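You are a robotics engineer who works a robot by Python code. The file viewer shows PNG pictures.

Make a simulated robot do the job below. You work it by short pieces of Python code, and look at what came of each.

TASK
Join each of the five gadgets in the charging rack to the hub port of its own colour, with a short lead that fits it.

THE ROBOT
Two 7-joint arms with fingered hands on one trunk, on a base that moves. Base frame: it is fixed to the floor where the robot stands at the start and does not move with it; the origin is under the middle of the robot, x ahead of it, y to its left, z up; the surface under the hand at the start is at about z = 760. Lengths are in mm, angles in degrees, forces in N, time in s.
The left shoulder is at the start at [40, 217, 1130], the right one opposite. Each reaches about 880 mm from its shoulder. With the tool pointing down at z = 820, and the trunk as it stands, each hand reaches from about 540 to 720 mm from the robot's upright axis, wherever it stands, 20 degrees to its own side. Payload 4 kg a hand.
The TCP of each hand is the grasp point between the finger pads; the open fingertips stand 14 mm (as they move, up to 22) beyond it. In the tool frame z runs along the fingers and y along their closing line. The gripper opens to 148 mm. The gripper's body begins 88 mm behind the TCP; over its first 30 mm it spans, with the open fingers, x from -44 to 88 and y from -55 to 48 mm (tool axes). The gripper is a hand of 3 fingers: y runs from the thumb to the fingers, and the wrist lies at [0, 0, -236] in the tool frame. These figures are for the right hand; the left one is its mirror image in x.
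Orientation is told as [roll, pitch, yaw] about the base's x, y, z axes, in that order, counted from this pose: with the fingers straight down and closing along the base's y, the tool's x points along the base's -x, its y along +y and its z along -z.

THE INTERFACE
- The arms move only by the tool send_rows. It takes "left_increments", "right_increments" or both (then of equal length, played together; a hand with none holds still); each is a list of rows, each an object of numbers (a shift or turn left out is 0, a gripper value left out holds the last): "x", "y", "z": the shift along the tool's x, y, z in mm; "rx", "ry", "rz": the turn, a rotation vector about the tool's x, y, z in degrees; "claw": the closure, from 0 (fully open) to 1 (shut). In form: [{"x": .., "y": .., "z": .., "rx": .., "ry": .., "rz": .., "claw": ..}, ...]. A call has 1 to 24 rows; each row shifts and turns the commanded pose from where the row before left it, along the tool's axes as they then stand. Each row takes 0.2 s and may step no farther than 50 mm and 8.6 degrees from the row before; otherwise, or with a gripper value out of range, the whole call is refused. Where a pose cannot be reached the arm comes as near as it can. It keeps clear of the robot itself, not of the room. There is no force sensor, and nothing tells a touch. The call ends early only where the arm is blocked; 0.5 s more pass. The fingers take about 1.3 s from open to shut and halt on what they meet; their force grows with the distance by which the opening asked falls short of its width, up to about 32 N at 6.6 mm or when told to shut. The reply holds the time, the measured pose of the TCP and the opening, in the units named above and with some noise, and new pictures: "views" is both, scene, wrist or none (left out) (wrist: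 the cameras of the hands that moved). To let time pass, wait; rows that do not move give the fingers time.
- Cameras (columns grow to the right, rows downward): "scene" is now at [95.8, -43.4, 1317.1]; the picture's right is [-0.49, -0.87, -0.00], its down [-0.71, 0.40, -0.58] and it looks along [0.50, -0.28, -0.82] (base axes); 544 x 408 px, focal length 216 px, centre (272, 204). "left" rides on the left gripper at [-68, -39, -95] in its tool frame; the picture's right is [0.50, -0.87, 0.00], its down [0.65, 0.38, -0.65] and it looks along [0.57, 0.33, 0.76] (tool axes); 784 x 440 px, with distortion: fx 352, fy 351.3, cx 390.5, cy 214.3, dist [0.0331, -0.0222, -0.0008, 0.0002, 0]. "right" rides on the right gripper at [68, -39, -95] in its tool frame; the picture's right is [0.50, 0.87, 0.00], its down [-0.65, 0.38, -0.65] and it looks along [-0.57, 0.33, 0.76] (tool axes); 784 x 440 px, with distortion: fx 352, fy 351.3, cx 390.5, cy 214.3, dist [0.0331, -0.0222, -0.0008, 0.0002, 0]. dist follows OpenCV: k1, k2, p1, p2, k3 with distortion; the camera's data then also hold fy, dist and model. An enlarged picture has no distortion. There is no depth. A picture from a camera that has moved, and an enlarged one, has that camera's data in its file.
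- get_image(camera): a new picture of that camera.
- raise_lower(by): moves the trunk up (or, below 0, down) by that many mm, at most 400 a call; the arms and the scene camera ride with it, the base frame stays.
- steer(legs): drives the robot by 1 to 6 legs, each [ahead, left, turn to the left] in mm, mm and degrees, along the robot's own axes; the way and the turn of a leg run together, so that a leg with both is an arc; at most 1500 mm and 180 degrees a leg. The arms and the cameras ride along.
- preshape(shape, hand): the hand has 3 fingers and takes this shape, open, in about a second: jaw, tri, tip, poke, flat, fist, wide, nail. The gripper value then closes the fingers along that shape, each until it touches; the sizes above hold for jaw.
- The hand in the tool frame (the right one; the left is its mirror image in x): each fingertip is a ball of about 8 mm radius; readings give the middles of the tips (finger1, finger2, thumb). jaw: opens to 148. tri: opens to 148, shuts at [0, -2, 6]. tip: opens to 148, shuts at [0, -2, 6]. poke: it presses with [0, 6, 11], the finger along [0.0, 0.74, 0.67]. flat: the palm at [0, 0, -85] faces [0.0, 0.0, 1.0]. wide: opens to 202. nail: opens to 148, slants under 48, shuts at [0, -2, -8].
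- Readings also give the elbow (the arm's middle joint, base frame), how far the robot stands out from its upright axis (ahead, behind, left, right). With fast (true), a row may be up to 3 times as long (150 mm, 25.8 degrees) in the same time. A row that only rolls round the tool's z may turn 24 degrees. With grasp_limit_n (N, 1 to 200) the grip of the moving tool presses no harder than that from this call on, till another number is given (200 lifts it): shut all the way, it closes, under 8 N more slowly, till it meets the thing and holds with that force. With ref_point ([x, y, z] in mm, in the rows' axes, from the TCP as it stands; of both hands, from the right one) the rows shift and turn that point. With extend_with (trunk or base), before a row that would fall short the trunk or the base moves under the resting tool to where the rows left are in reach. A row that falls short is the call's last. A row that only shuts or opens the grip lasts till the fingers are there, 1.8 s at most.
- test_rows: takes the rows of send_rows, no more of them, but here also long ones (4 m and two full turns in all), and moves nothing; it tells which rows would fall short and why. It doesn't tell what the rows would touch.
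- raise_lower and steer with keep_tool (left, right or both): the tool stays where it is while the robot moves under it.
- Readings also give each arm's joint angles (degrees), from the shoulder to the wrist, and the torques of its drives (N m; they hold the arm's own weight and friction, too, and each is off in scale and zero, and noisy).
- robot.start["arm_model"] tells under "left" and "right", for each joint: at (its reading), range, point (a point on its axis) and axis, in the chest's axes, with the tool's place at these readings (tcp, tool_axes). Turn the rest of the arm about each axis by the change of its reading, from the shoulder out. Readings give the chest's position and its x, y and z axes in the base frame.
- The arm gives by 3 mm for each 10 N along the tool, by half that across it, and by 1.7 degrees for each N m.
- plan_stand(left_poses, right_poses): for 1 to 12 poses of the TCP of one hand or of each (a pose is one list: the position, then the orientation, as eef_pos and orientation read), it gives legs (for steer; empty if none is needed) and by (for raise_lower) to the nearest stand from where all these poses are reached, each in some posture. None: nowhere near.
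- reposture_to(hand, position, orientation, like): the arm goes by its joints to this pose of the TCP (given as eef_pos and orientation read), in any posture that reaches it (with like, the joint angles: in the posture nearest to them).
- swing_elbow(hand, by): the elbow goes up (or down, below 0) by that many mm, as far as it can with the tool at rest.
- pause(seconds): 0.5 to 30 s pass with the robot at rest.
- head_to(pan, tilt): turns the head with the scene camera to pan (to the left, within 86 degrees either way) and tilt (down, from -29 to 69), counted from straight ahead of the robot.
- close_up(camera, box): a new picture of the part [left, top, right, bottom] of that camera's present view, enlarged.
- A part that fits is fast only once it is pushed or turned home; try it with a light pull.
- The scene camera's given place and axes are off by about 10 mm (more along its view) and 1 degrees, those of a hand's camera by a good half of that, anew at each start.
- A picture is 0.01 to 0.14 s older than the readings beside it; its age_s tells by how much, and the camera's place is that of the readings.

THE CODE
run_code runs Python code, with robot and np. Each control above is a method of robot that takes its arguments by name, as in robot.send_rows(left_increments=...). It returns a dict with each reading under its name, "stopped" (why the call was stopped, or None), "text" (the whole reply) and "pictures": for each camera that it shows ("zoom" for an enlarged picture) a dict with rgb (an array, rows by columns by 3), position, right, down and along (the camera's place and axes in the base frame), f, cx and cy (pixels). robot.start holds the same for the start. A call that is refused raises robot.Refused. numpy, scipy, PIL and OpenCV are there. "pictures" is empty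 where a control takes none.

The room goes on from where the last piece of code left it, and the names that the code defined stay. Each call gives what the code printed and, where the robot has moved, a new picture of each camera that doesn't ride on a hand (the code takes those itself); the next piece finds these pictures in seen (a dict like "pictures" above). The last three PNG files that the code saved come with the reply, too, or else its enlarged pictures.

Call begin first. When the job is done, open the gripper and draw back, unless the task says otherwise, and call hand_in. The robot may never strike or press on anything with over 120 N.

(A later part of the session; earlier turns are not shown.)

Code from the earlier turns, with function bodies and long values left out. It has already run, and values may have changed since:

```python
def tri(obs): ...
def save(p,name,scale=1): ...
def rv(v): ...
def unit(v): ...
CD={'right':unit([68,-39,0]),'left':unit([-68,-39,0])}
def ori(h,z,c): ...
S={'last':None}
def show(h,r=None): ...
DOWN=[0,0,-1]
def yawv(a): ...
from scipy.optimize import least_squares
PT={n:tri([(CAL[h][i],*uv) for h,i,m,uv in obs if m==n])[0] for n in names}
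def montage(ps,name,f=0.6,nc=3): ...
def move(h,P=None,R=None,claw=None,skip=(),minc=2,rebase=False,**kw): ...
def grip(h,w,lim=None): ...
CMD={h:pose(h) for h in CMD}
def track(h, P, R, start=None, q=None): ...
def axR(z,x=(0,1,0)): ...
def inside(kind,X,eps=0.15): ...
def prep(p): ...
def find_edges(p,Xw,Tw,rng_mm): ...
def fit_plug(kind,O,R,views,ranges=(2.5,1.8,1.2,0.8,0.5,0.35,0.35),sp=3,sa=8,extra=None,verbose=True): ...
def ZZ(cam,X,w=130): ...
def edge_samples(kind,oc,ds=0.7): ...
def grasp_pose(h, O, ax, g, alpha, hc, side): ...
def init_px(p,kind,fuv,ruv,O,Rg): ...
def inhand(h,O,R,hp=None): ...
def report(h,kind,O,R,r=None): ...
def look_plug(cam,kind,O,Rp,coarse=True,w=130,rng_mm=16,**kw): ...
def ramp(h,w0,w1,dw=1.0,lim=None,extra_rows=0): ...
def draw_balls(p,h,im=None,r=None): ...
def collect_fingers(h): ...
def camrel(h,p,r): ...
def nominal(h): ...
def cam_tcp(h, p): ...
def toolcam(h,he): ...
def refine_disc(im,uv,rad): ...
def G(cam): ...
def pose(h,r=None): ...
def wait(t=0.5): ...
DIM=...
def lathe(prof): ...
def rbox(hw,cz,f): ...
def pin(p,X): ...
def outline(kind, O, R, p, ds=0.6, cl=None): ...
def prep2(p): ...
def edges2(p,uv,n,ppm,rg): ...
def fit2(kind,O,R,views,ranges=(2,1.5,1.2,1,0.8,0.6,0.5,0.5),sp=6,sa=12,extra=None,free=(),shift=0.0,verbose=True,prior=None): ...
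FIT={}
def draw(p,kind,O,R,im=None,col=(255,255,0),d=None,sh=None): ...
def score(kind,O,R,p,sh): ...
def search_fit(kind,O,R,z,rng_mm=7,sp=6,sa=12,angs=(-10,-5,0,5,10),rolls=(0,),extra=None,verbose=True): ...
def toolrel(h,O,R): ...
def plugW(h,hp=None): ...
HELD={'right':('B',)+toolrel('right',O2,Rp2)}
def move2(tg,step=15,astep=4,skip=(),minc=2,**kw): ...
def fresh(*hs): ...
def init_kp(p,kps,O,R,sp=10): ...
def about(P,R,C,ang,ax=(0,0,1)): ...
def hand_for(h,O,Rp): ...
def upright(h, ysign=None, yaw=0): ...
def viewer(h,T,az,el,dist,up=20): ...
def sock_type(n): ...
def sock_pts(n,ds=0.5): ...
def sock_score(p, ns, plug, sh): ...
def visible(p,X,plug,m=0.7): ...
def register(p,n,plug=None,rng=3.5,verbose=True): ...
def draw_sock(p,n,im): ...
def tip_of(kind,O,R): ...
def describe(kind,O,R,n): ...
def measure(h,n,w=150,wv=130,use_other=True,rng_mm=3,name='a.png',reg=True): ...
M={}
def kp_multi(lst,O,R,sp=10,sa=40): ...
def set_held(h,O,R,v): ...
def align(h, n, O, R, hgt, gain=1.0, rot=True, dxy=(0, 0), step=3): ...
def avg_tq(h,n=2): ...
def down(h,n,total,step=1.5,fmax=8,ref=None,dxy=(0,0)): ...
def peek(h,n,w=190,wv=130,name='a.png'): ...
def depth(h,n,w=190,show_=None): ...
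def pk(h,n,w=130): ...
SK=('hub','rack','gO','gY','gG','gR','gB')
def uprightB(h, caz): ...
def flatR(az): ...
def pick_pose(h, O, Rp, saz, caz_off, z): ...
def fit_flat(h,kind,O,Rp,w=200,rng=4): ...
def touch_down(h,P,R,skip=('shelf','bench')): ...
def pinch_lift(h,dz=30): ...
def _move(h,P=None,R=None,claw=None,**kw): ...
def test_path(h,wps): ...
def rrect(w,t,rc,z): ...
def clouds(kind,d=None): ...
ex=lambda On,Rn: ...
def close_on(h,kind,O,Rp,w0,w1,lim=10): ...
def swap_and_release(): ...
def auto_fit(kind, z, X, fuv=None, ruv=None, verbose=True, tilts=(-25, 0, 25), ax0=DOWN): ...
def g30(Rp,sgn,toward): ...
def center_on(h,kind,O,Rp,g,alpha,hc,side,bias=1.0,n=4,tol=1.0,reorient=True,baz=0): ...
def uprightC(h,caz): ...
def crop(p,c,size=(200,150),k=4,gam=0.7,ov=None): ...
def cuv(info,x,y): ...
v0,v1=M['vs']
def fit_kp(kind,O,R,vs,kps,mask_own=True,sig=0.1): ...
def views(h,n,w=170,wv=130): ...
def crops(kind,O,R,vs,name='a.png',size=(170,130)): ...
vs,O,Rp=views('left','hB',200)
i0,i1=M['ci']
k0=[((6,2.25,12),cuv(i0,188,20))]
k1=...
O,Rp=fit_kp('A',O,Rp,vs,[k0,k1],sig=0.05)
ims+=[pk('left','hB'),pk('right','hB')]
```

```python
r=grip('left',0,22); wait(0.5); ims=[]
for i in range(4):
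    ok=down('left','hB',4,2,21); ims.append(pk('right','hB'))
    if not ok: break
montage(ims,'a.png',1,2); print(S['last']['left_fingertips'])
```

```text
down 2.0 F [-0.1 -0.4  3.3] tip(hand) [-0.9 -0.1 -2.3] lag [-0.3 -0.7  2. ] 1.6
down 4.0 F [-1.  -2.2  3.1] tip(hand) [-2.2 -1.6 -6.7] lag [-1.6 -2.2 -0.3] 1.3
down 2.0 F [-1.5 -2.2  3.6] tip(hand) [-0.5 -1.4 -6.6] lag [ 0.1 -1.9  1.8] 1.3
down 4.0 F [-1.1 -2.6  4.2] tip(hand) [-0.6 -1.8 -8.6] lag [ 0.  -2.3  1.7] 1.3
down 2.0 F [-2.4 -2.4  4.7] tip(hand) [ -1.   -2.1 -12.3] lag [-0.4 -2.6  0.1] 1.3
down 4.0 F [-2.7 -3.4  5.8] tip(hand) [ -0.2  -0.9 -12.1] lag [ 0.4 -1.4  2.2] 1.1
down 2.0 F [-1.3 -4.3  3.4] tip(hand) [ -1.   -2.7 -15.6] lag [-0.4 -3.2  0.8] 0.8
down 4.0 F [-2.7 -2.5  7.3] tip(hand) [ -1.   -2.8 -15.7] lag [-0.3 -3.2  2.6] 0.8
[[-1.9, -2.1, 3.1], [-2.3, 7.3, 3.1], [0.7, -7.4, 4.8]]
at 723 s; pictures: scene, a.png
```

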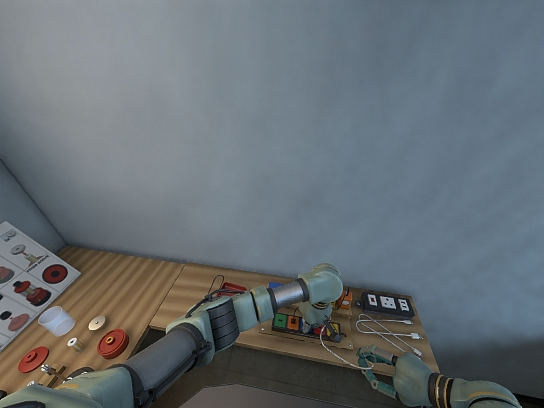

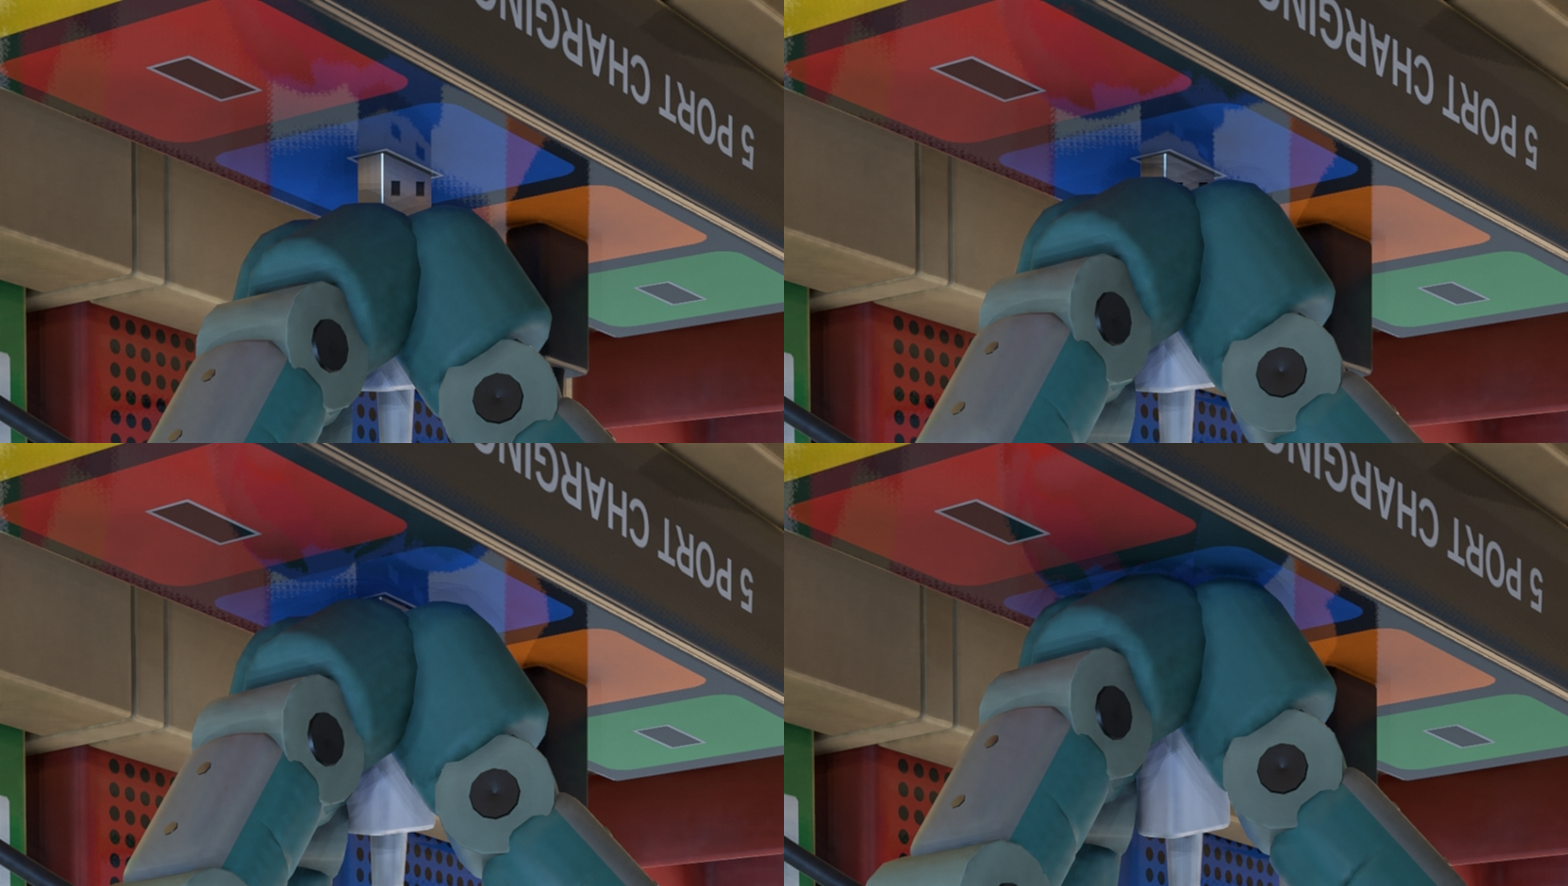

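```python
r=move('left',CMD['left'][0]+[0,0,1.5],skip=SK)
r=ramp('left',0,26,1.5); wait(0.8); print(S['last']['left_fingertips'])
a=ZZ('left',PT['hB']+[0,0,16],200); b=ZZ('right',PT['hB']+[0,0,16],150)
montage([a,b],'a.png',1,2)
```

```text
[[-14.2, 8.0, 4.4], [17.4, 10.0, 5.8], [0.7, -19.1, 5.0]]
at 729 s; pictures: scene, a.png
```

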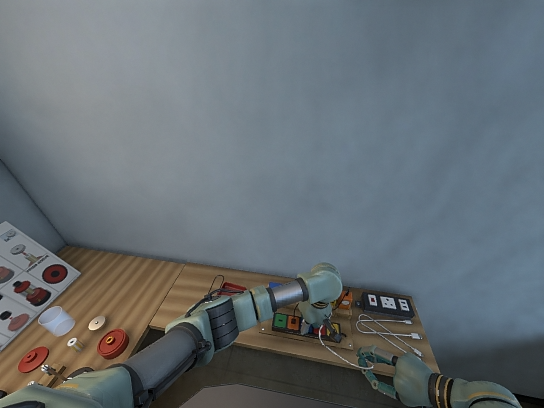

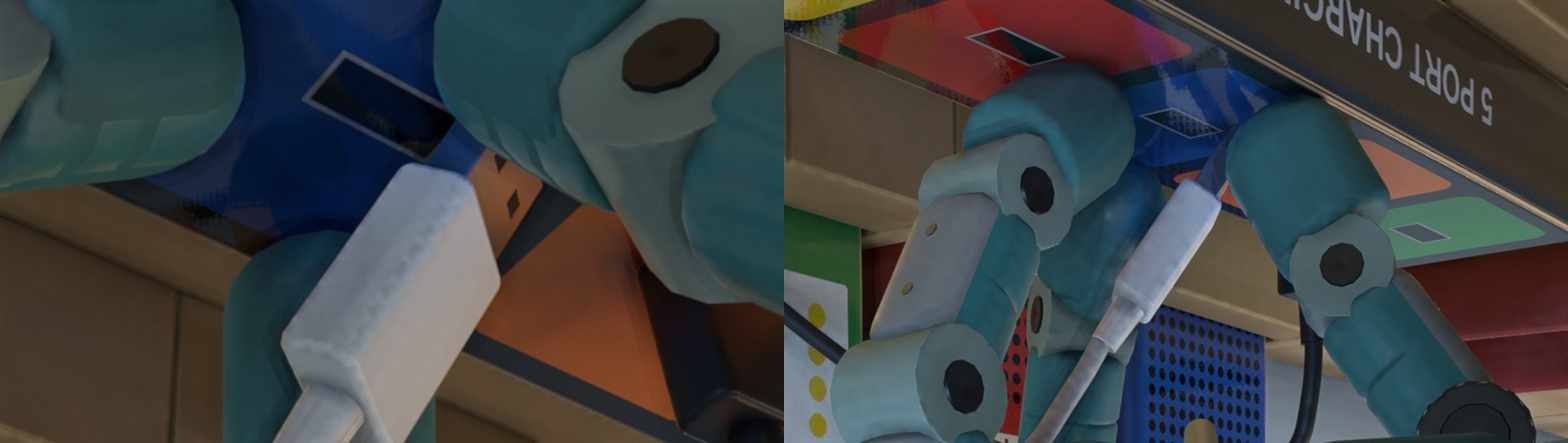

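```python
r=move('left',CMD['left'][0]+[0,0,12],skip=SK,step=4); r=ramp('left',26,50,4)
r=move('left',CMD['left'][0]+[0,0,25],skip=SK,step=5); r=ramp('left',50,80,5); wait(0.5); a=G('left')
r=move('left',CMD['left'][0]+[-5,20,60],skip=SK,step=8); wait(0.5); b=G('left'); c=G('right')
montage([a,b,c],'a.png',1,2)
```

```text
at 739 s; pictures: scene, a.png
```

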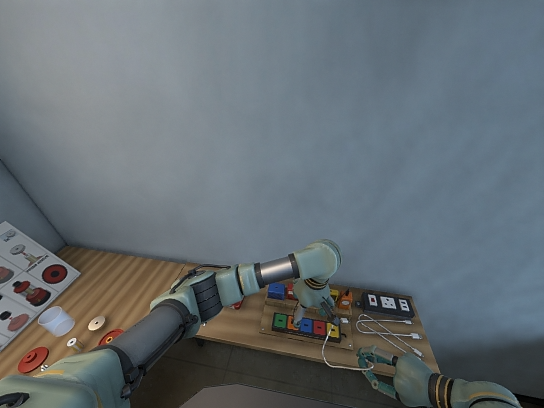

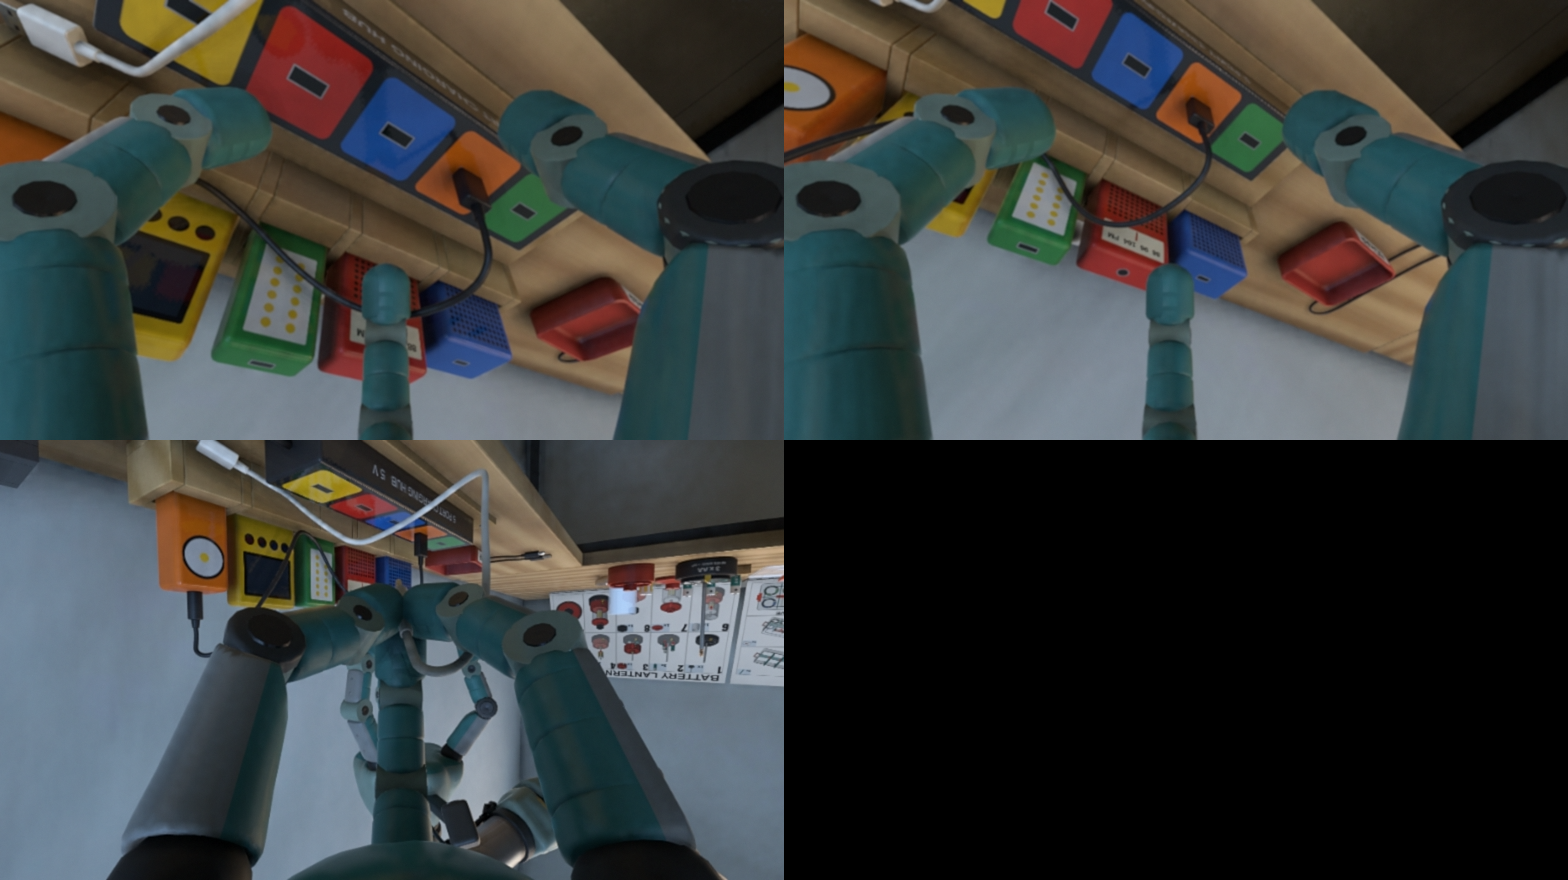

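```python
RL=grasp_pose('left',[0,0,0],DOWN,yawv(285),30,12,1)[1]
r=move('left',[440,120,1000],rebase=True); r=move('left',[430,230,985],RL,claw=1-90/148)
fresh('right'); Rr=ori('right',[0,0.2,-0.98],yawv(215))
print(test_path('right',[([430,-150,1080],Rr),([440,-120,1215],Rr),([450,70,1215],Rr)]))
r=move('right',[430,-150,1080],Rr,step=10,astep=3); r=move('right',[440,-120,1215],step=10); a=G('right')
r=move('right',[450,70,1215],step=8); wait(1.5); pa=G('left')
r=move('left',[435,195,925]); wait(0.5); pb=G('left')
montage([a,G('right'),pa,pb],'a.png',1,2); print(S['last']['right_fingertips'])
```

```text
every row is in reach
[[5.8, 4.0, 4.9], [-7.3, 3.8, 4.7], [-0.2, -7.4, 4.7]]
at 762 s; pictures: scene, a.png
```

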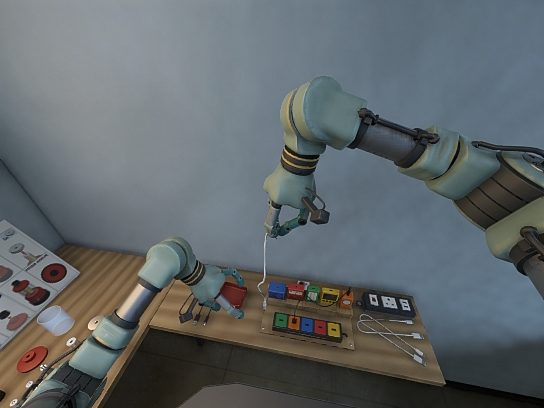

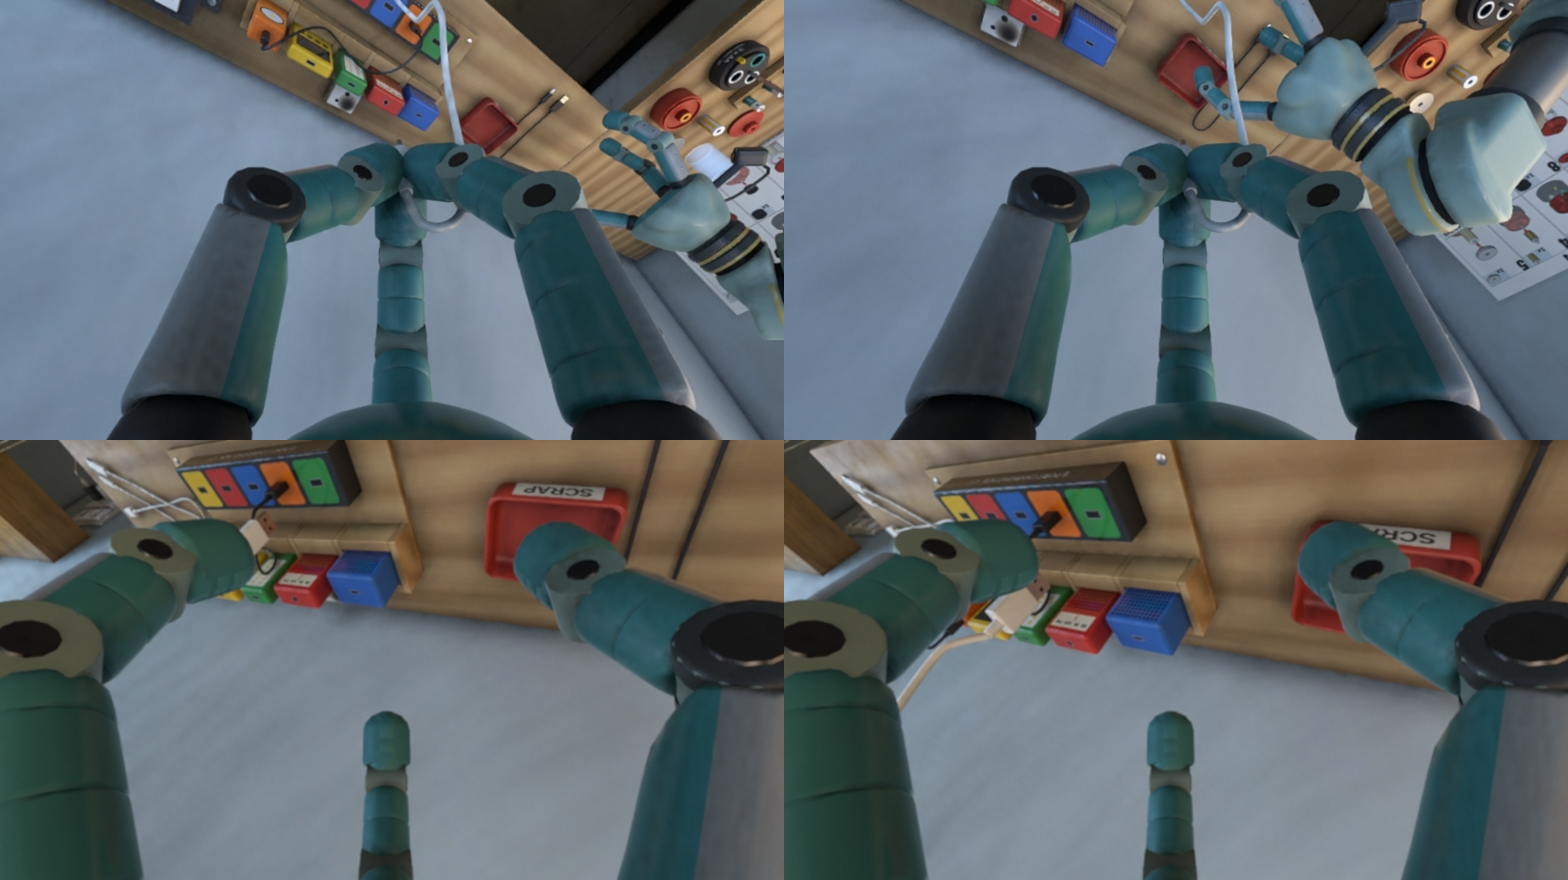

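```python
G('right'); Oc,Rc=plugW('right'); zc=ZZ('right',Oc-Rc[:,2]*10,150)
Oc2,Rc2=search_fit('C',Oc,Rc,zc,rng_mm=3,sp=1.5,sa=6,angs=(-6,0,6)); report('right','C',Oc2,Rc2)
X,e=tri([(pa,255,95),(pb,232,168)]); print(X,e)
r=move('left',X+[-5,60,20]); wait(0.7)
z1=ZZ('left',X+[0,0,-2],170)
montage([draw(zc,'C',Oc,Rc,im=draw(zc,'C',Oc2,Rc2),col=(255,0,0)),z1],'a.png',1,2)
```

```text
fit [(25, 40)] O [ 447.57   72.81 1194.22] axis [ 0.07  0.13 -0.99] x [-0.85 -0.51 -0.13]
tips in plug frame [[0.1, 5.6, -14.9], [-11.4, -0.6, -14.2], [0.0, -7.2, -13.9]] mean [ -3.7  -0.7 -14.4] | tilt 5.2 o [ 2.8 -0.5 19.2] ax [-0.02 -0.09  1.  ] x [1.   0.05 0.03]
[434.8  105.31 921.02] [1.83, 1.83]
at 764 s; pictures: scene, a.png
```

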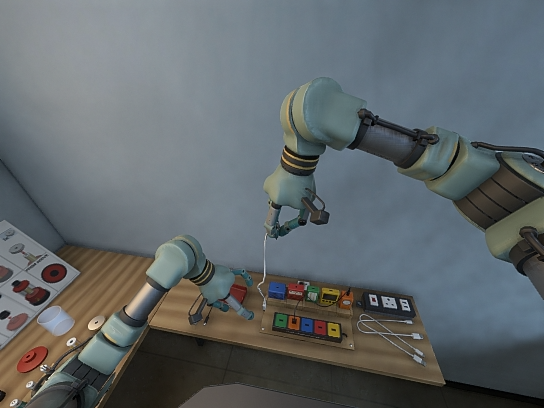

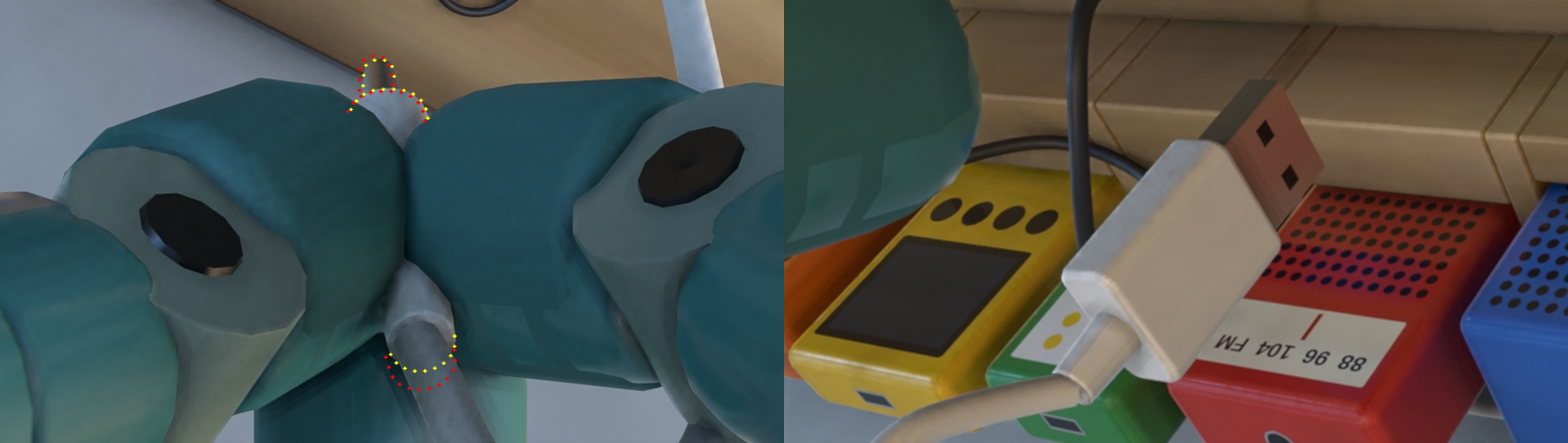

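```python
HELD['right']=('C',)+toolrel('right',Oc2,Rc2)
O,Rp=init_kp(z1,[((3.05,2.25,6.8),(481,133)),((-3.05,2.25,6.8),(506,178)),((6,2.25,12),(494,81)),((6,-2.25,12),(466,80)),((-6,2.25,12),(540,165)),((7.2,3.3,-20.8),(316,281)),((-7.2,3.3,-20.8),(388,379)),((7.2,-3.3,-20.8),(279,275)),((0,0,-29),(291,385))],X+[0,0,-10],axR(DOWN),sp=5)
O,Rp=fit2('A',O,Rp,[z1],ranges=(1.0,0.8,0.6,0.5,0.5)); print(Rp.T)
pc=z1['full']; r=move('left',X+[-45,75,40],rv([0,0,35])@RL); wait(0.6); pd=G('left')
montage([draw(z1,'A',O,Rp),pc,draw(pd,'A',O,Rp)],'a.png',1,2)
```

```text
kp cost 6.7
fit [(96, 192)] O [440.1  101.95 908.81] axis [ 0.04 -0.04 -1.  ] x [-1.   -0.03 -0.04]
[[-1.   -0.03 -0.04]
 [-0.03  1.   -0.05]
 [ 0.04 -0.05 -1.  ]]
at 766 s; pictures: scene, a.png
```

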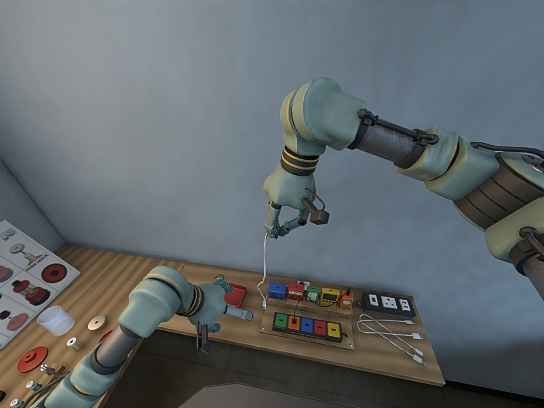

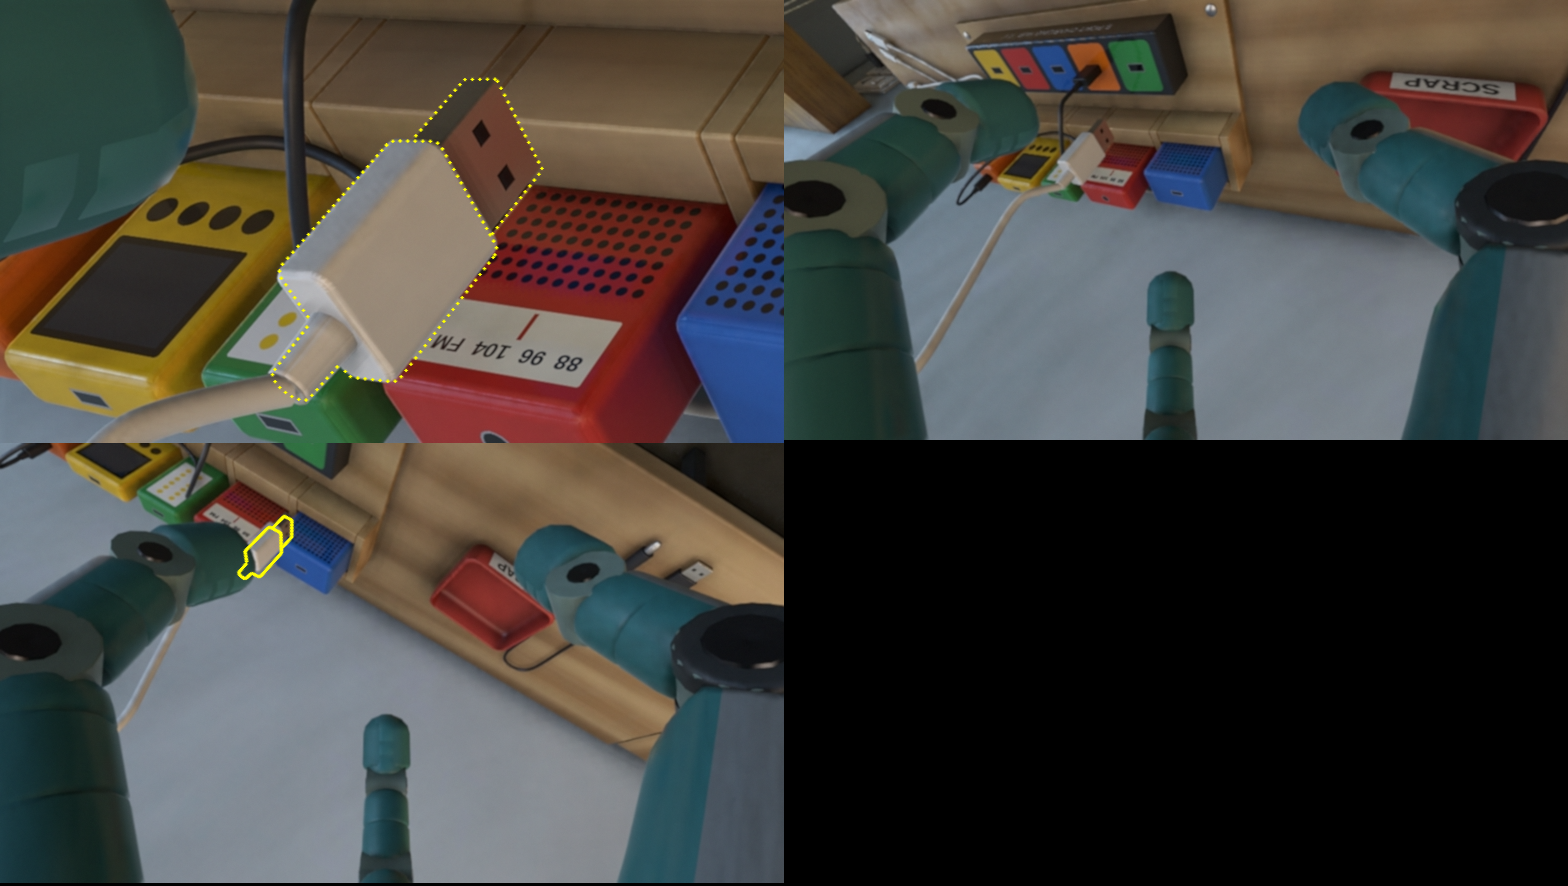

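```python
g=yawv(256); P,R=grasp_pose('left',O,Rp[:,2],g,20,13,1); print(P,R[:,2],track('left',P,R))
r=move('left',P-g*45+[0,0,8],R,claw=1-75/148,rebase=True,step=10); wait(0.7)
z,O,Rp=look_plug('left','A',O,Rp,coarse=False,w=170)
r=grip('left',65)
z,O,Rp=center_on('left','A',O,Rp,g,20,13,1,bias=2.8,baz=-20)
montage([draw(z,'A',O,Rp),z['full']],'a.png',1,2)
```

```text
[439.92 104.79 927.35] [-0.05 -0.37 -0.93] (array([  32.,   22.,  -32.,  104.,  106., -132.,   -8.]), 10)
fit [(136, 189)] O [439.39 102.51 908.18] axis [ 0.01 -0.05 -1.  ] x [-1.   -0.05 -0.01]
off [-13.5 -44.9  -8.5]
fit [(31, 161)] O [433.52 103.74 914.08] axis [ 0.03 -0.18 -0.98] x [-0.99  0.1  -0.05]
off [-5.6  1.6  5.9]
fit [(107, 175)] O [433.35  93.05 909.33] axis [ 0.01 -0.02 -1.  ] x [-1.   -0.04 -0.01]
off [ -0.6 -12.1  -6.1]
fit [(44, 135)] O [435.65 101.6  917.49] axis [ 0.01 -0.02 -1.  ] x [-1.   -0.03 -0.01]
off [ 2.8 10.2  8.3]
fit [(117, 169)] O [435.14  91.53 906.58] axis [-0.03  0.04 -1.  ] x [-1.    0.    0.03]
tips in plug frame [[39.8, -0.1, -29.0], [-28.3, -16.8, -32.8], [-9.1, 44.6, -6.1]] mean [  0.8   9.2 -22.6] | tilt 24.6 o [-1.   1.9 30.1] ax [0.26 0.32 0.91] x [ 0.72 -0.7   0.04]
at 782 s; pictures: scene, a.png
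```

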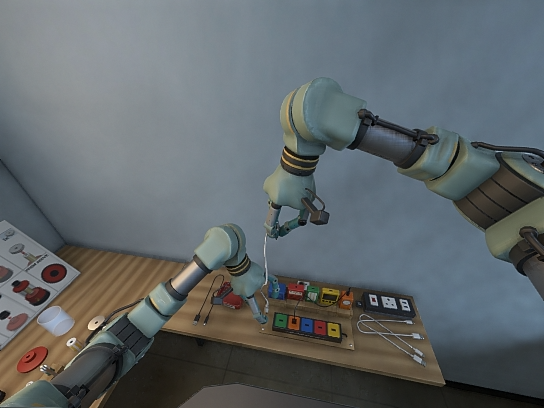

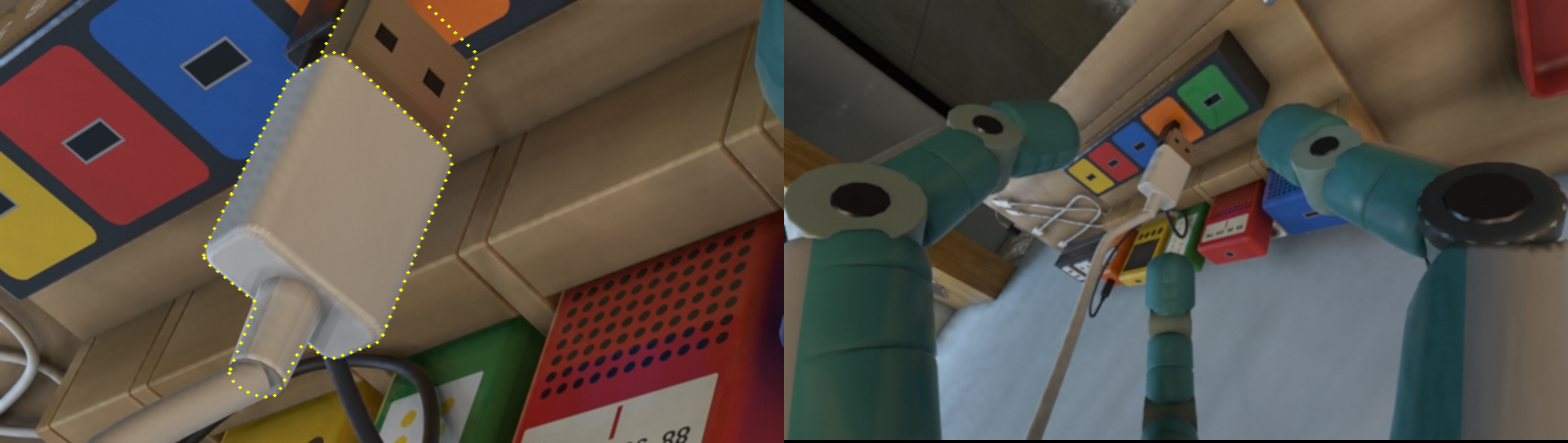

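```python
def look_plug(cam,kind,O,Rp,coarse=False,w=170,rng_mm=6,qmin=0.42,**kw):
    L=DIM[kind]['L']; z=ZZ(cam,O-Rp[:,2]*L*0.35,260 if coarse else w)
    o,r_=search_fit(kind,O,Rp,z,rng_mm=16 if coarse else rng_mm,angs=(-5,0,5),verbose=False,**kw); best=(FIT['q'],o,r_,z)
    if best[0]<qmin:
        z=ZZ(cam,O-Rp[:,2]*L*0.35,240)
        for dz in (0,10,-10):
            o,r_=search_fit(kind,O+unit(O-z['position'])*dz,Rp,z,rng_mm=16,verbose=False,**kw)
            if FIT['q']>best[0]: best=(FIT['q'],o,r_,z)
            if best[0]>=qmin+0.1: break
    q,o,r_,z=best
    if coarse or z['f']<352*784/(w+20):
        z2=ZZ(cam,o-r_[:,2]*L*0.35,w); o2,r2=search_fit(kind,o,r_,z2,rng_mm=2,angs=(0,),verbose=False,**kw)
        if FIT['q']>q-0.1: q,o,r_,z=FIT['q'],o2,r2,z2
    print('look q %.2f'%q,o.round(1),r_[:,2].round(2),'x az %.0f'%(np.degrees(np.arctan2(r_[1,0],r_[0,0]))%360))
    if q<0.3: save(draw(z,kind,o,r_),'a.png'); raise RuntimeError('poor fit')
    return z,o,r_
O=np.array([439,101,908.]); Rp=axR([0.01,-0.04,-1],[-1,-0.04,0])
g=yawv(256); P,R=grasp_pose('left',O,Rp[:,2],g,29,13,1)
r=move('left',P-g*20,R,rebase=True,step=6,astep=2); wait(1.2)
z,O,Rp=look_plug('left','A',O,Rp,coarse=True)
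z,O,Rp=center_on('left','A',O,Rp,g,29,13,1,bias=2.8,baz=-20)
montage([draw(z,'A',O,Rp),z['full']],'a.png',1,2)
```

```text
look q 0.72 [438.6 101.3 908.3] [ 0.02 -0.05 -1.  ] x az 185
off [ -5.2 -22.1  -0.7]
look q 0.58 [440.3 100.8 907.8] [ 0.02 -0.02 -1.  ] x az 185
off [-0.  -0.6  0.2]
tips in plug frame [[40.4, -6.5, -23.6], [-25.8, -29.7, -23.4], [-10.3, 30.9, 7.2]] mean [  1.4  -1.8 -13.3] | tilt 30.6 o [ 3.3  7.7 16. ] ax [0.26 0.43 0.86] x [ 0.67 -0.72  0.16]
at 787 s; pictures: scene, a.png
```

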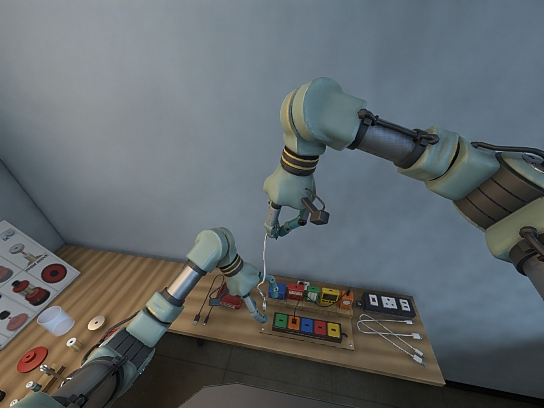

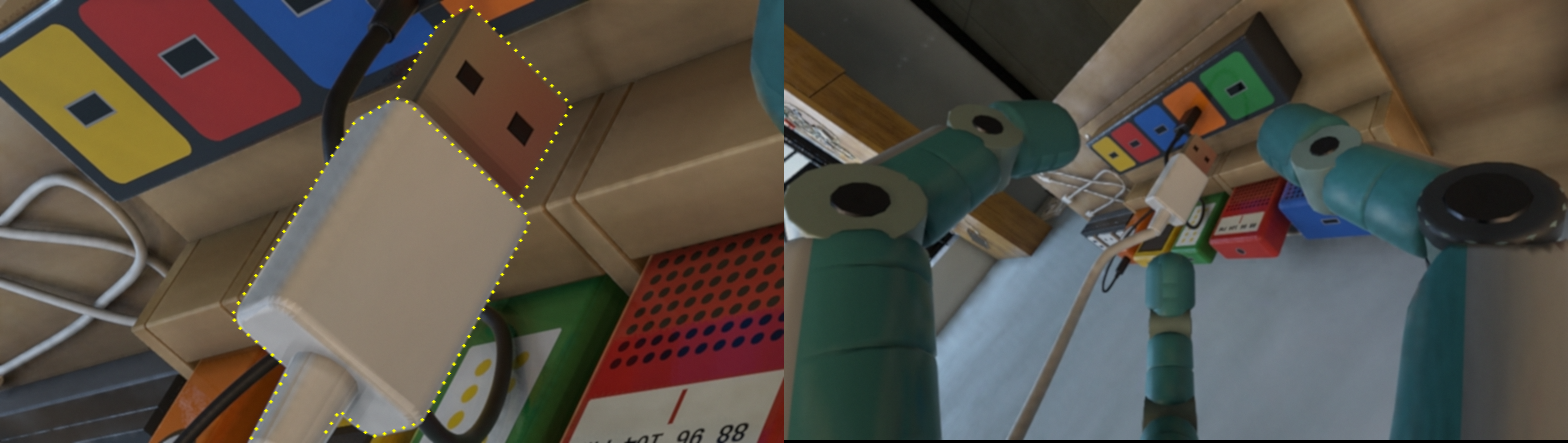

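```python
def rr(h): 
    t=np.array(S['last'][h+'_fingertips']); return S['last'][h+'_gripper_width'],np.hypot(t[:,0],t[:,1]).round(1).tolist(),t[:,2].tolist()
ramp('left',65,28,2.0); wait(0.5); ims=[]
ramp('left',28,14,1.0,lim=20); wait(0.7); print(14,rr('left')); ims.append(ZZ('left',O-Rp[:,2]*10,190))
for w in [10,6,2]:
    grip('left',w); wait(1.0); print(w,rr('left')); ims.append(ZZ('left',O-Rp[:,2]*10,190))
wait(4); print(rr('left'))
montage(ims,'a.png',1,2)
```

```text
14 (14.3, [15.6, 14.6, 15.0], [6.2, 6.6, 5.9])
10 (10.6, [9.0, 11.0, 10.9], [3.3, 4.1, 5.3])
6 (11.0, [7.4, 9.2, 9.8], [4.0, 3.6, 3.7])
2 (11.0, [7.4, 9.2, 9.8], [4.0, 3.6, 3.7])
(11.1, [7.4, 9.2, 9.8], [4.0, 3.6, 3.7])
at 805 s; pictures: scene, a.png
```

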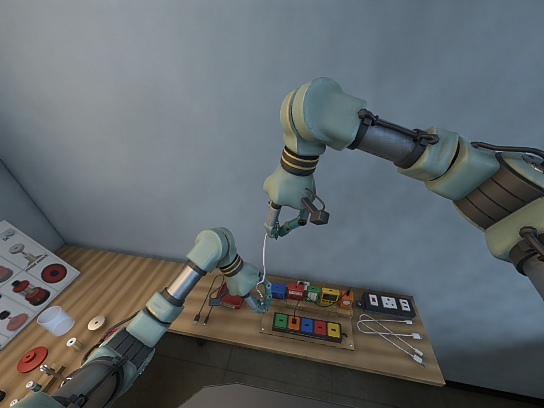

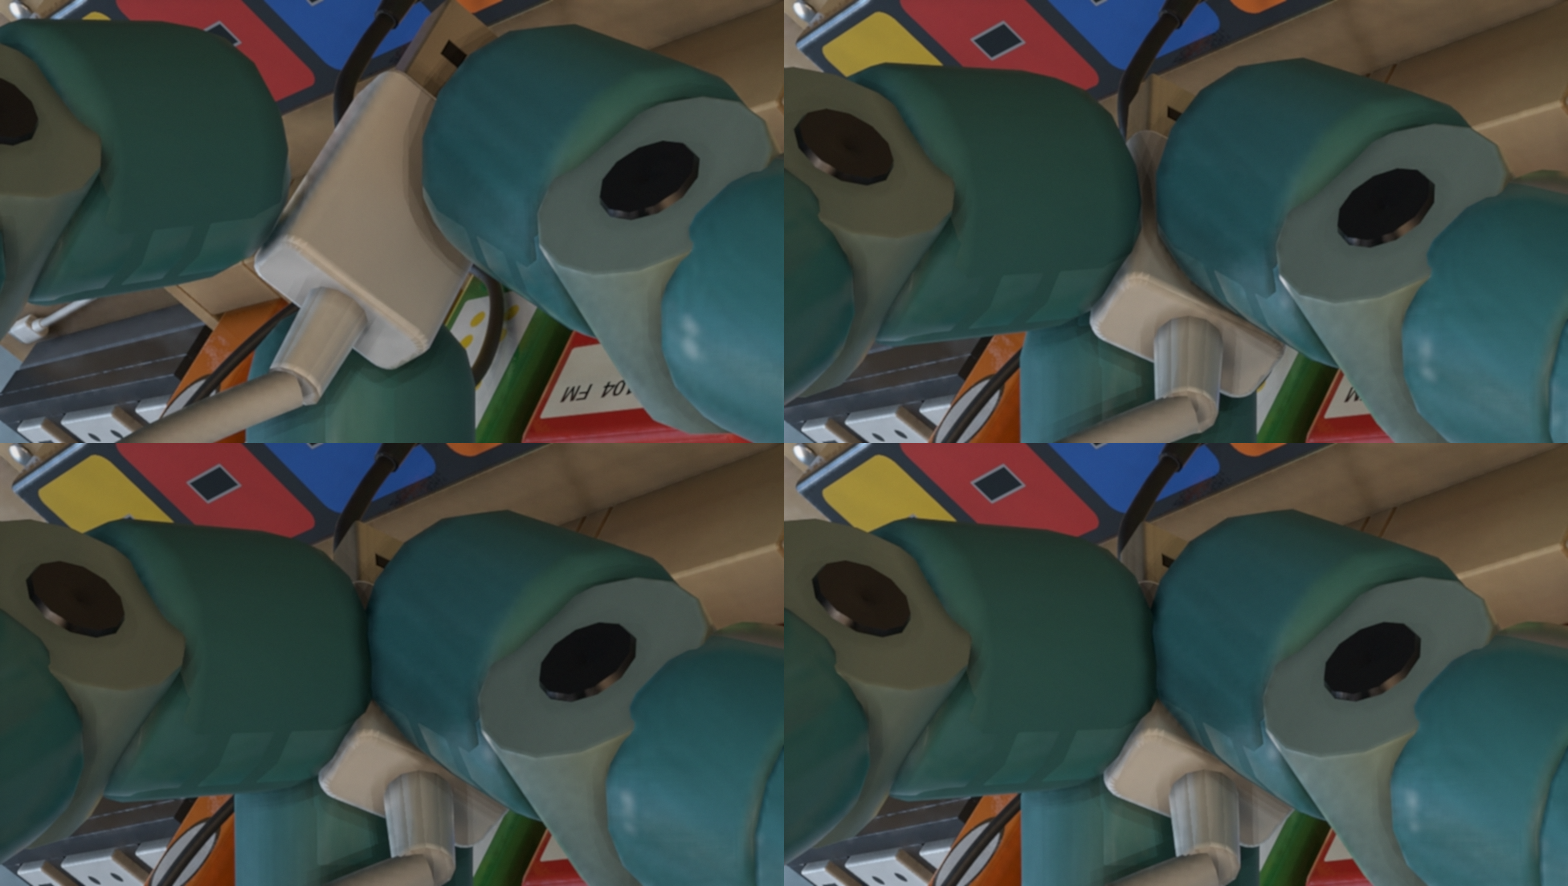

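```python
grip('left',2,9); wait(1); print(rr('left'))
G('left'); P,Rh=pose('left')
A30=(np.array([4.3,-2.8,18.0]),np.array([[0.866,-0.5,0],[0.5,0.866,0],[0,0,1.]]).T)
Og,Rg_=P+Rh@A30[0],Rh@A30[1]
z=ZZ('left',Og-Rg_[:,2]*9,180); O2,R2=search_fit('A',Og,Rg_,z,rng_mm=3,sp=1.5,sa=5,angs=(-4,0,4)); report('left','A',O2,R2)
HELD['left']=('A',)+toolrel('left',O2,R2); a=draw(z,'A',O2,R2)
def to_hub(n,caz=210,vaz=237):
    fresh()
    Pl,Rl=hand_for('left',PT[n]+[0,0,45],uprightC('left',caz)); print(Pl,Rl[:,2],Rl@CD['left'],track('left',Pl,Rl))
    Pv,Rv=viewer('right',PT[n],vaz,17,310); print(Pv)
    Rr=ori('right',[0,0.3,-0.95],yawv(230)); r=move('right',[440,-30,1130],Rr,step=10,astep=4)
    r=move('right',Pv+[40,90,140],Rv,step=12,astep=4)
    r=move2({'left':(Pl+[0,0,45],Rl),'right':(Pv+[10,10,50],Rv)},step=10)
    r=move2({'left':(Pl,Rl),'right':(Pv,Rv)},step=8); wait(1); show('left'); show('right')
to_hub('hB')
r=move('left',CMD['left'][0]+[0,0,-26],step=6); wait(0.8)
vs,O,Rp=views('left','hB',200); describe('A',O,Rp,'hB')
crops('A',O,Rp,vs); montage([a,vs[0]['full'],vs[1]['full']],'b.png',1,2)
```

```text
(11.2, [9.4, 10.1, 11.1], [4.4, 4.2, 5.3])
fit [(39, 74)] O [442.01  95.77 910.75] axis [-0.13 -0.53 -0.84] x [ 0.95  0.18 -0.26]
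tips in plug frame [[-14.8, 1.1, -11.0], [0.0, 9.3, -11.7], [0.8, -8.5, -10.7]] mean [ -4.6   0.6 -11.1] | tilt 1.8 o [-1.9  4.7 15.9] ax [ 0.01 -0.03  1.  ] x [-0.51  0.86  0.03]
[463.55 -40.13 858.54] [-0.    0.03 -1.  ] [-0.87 -0.5  -0.01] (array([  38.,   -7.,  -47.,   75.,   75., -137.,   71.]), 16)
[ 368.36 -180.02  891.99]
left P [463.8 -39.2 857.7] z [-0.    0.04 -1.  ] c [-0.87 -0.5  -0.02] w 7.0 q [  43   -3  -56   76   81 -133   75] stop None
right P [ 369.5 -180.7  890.1] z [ 0.43  0.67 -0.61] c [-0.33 -0.51 -0.79] w 1.6 q [ -6  52 -26 121  76 -43 -78] stop None
reg hB [ 0.16 -0.28] score 82.6 n 21
reg hB [ 0.23 -0.4 ] score 23.1 n 176
tip-socket [-1.11  0.57  5.7 ] lean(x,y) [-0.1  0.4] yaw 0.0
at 825 s; pictures: scene, a.png, b.png
```

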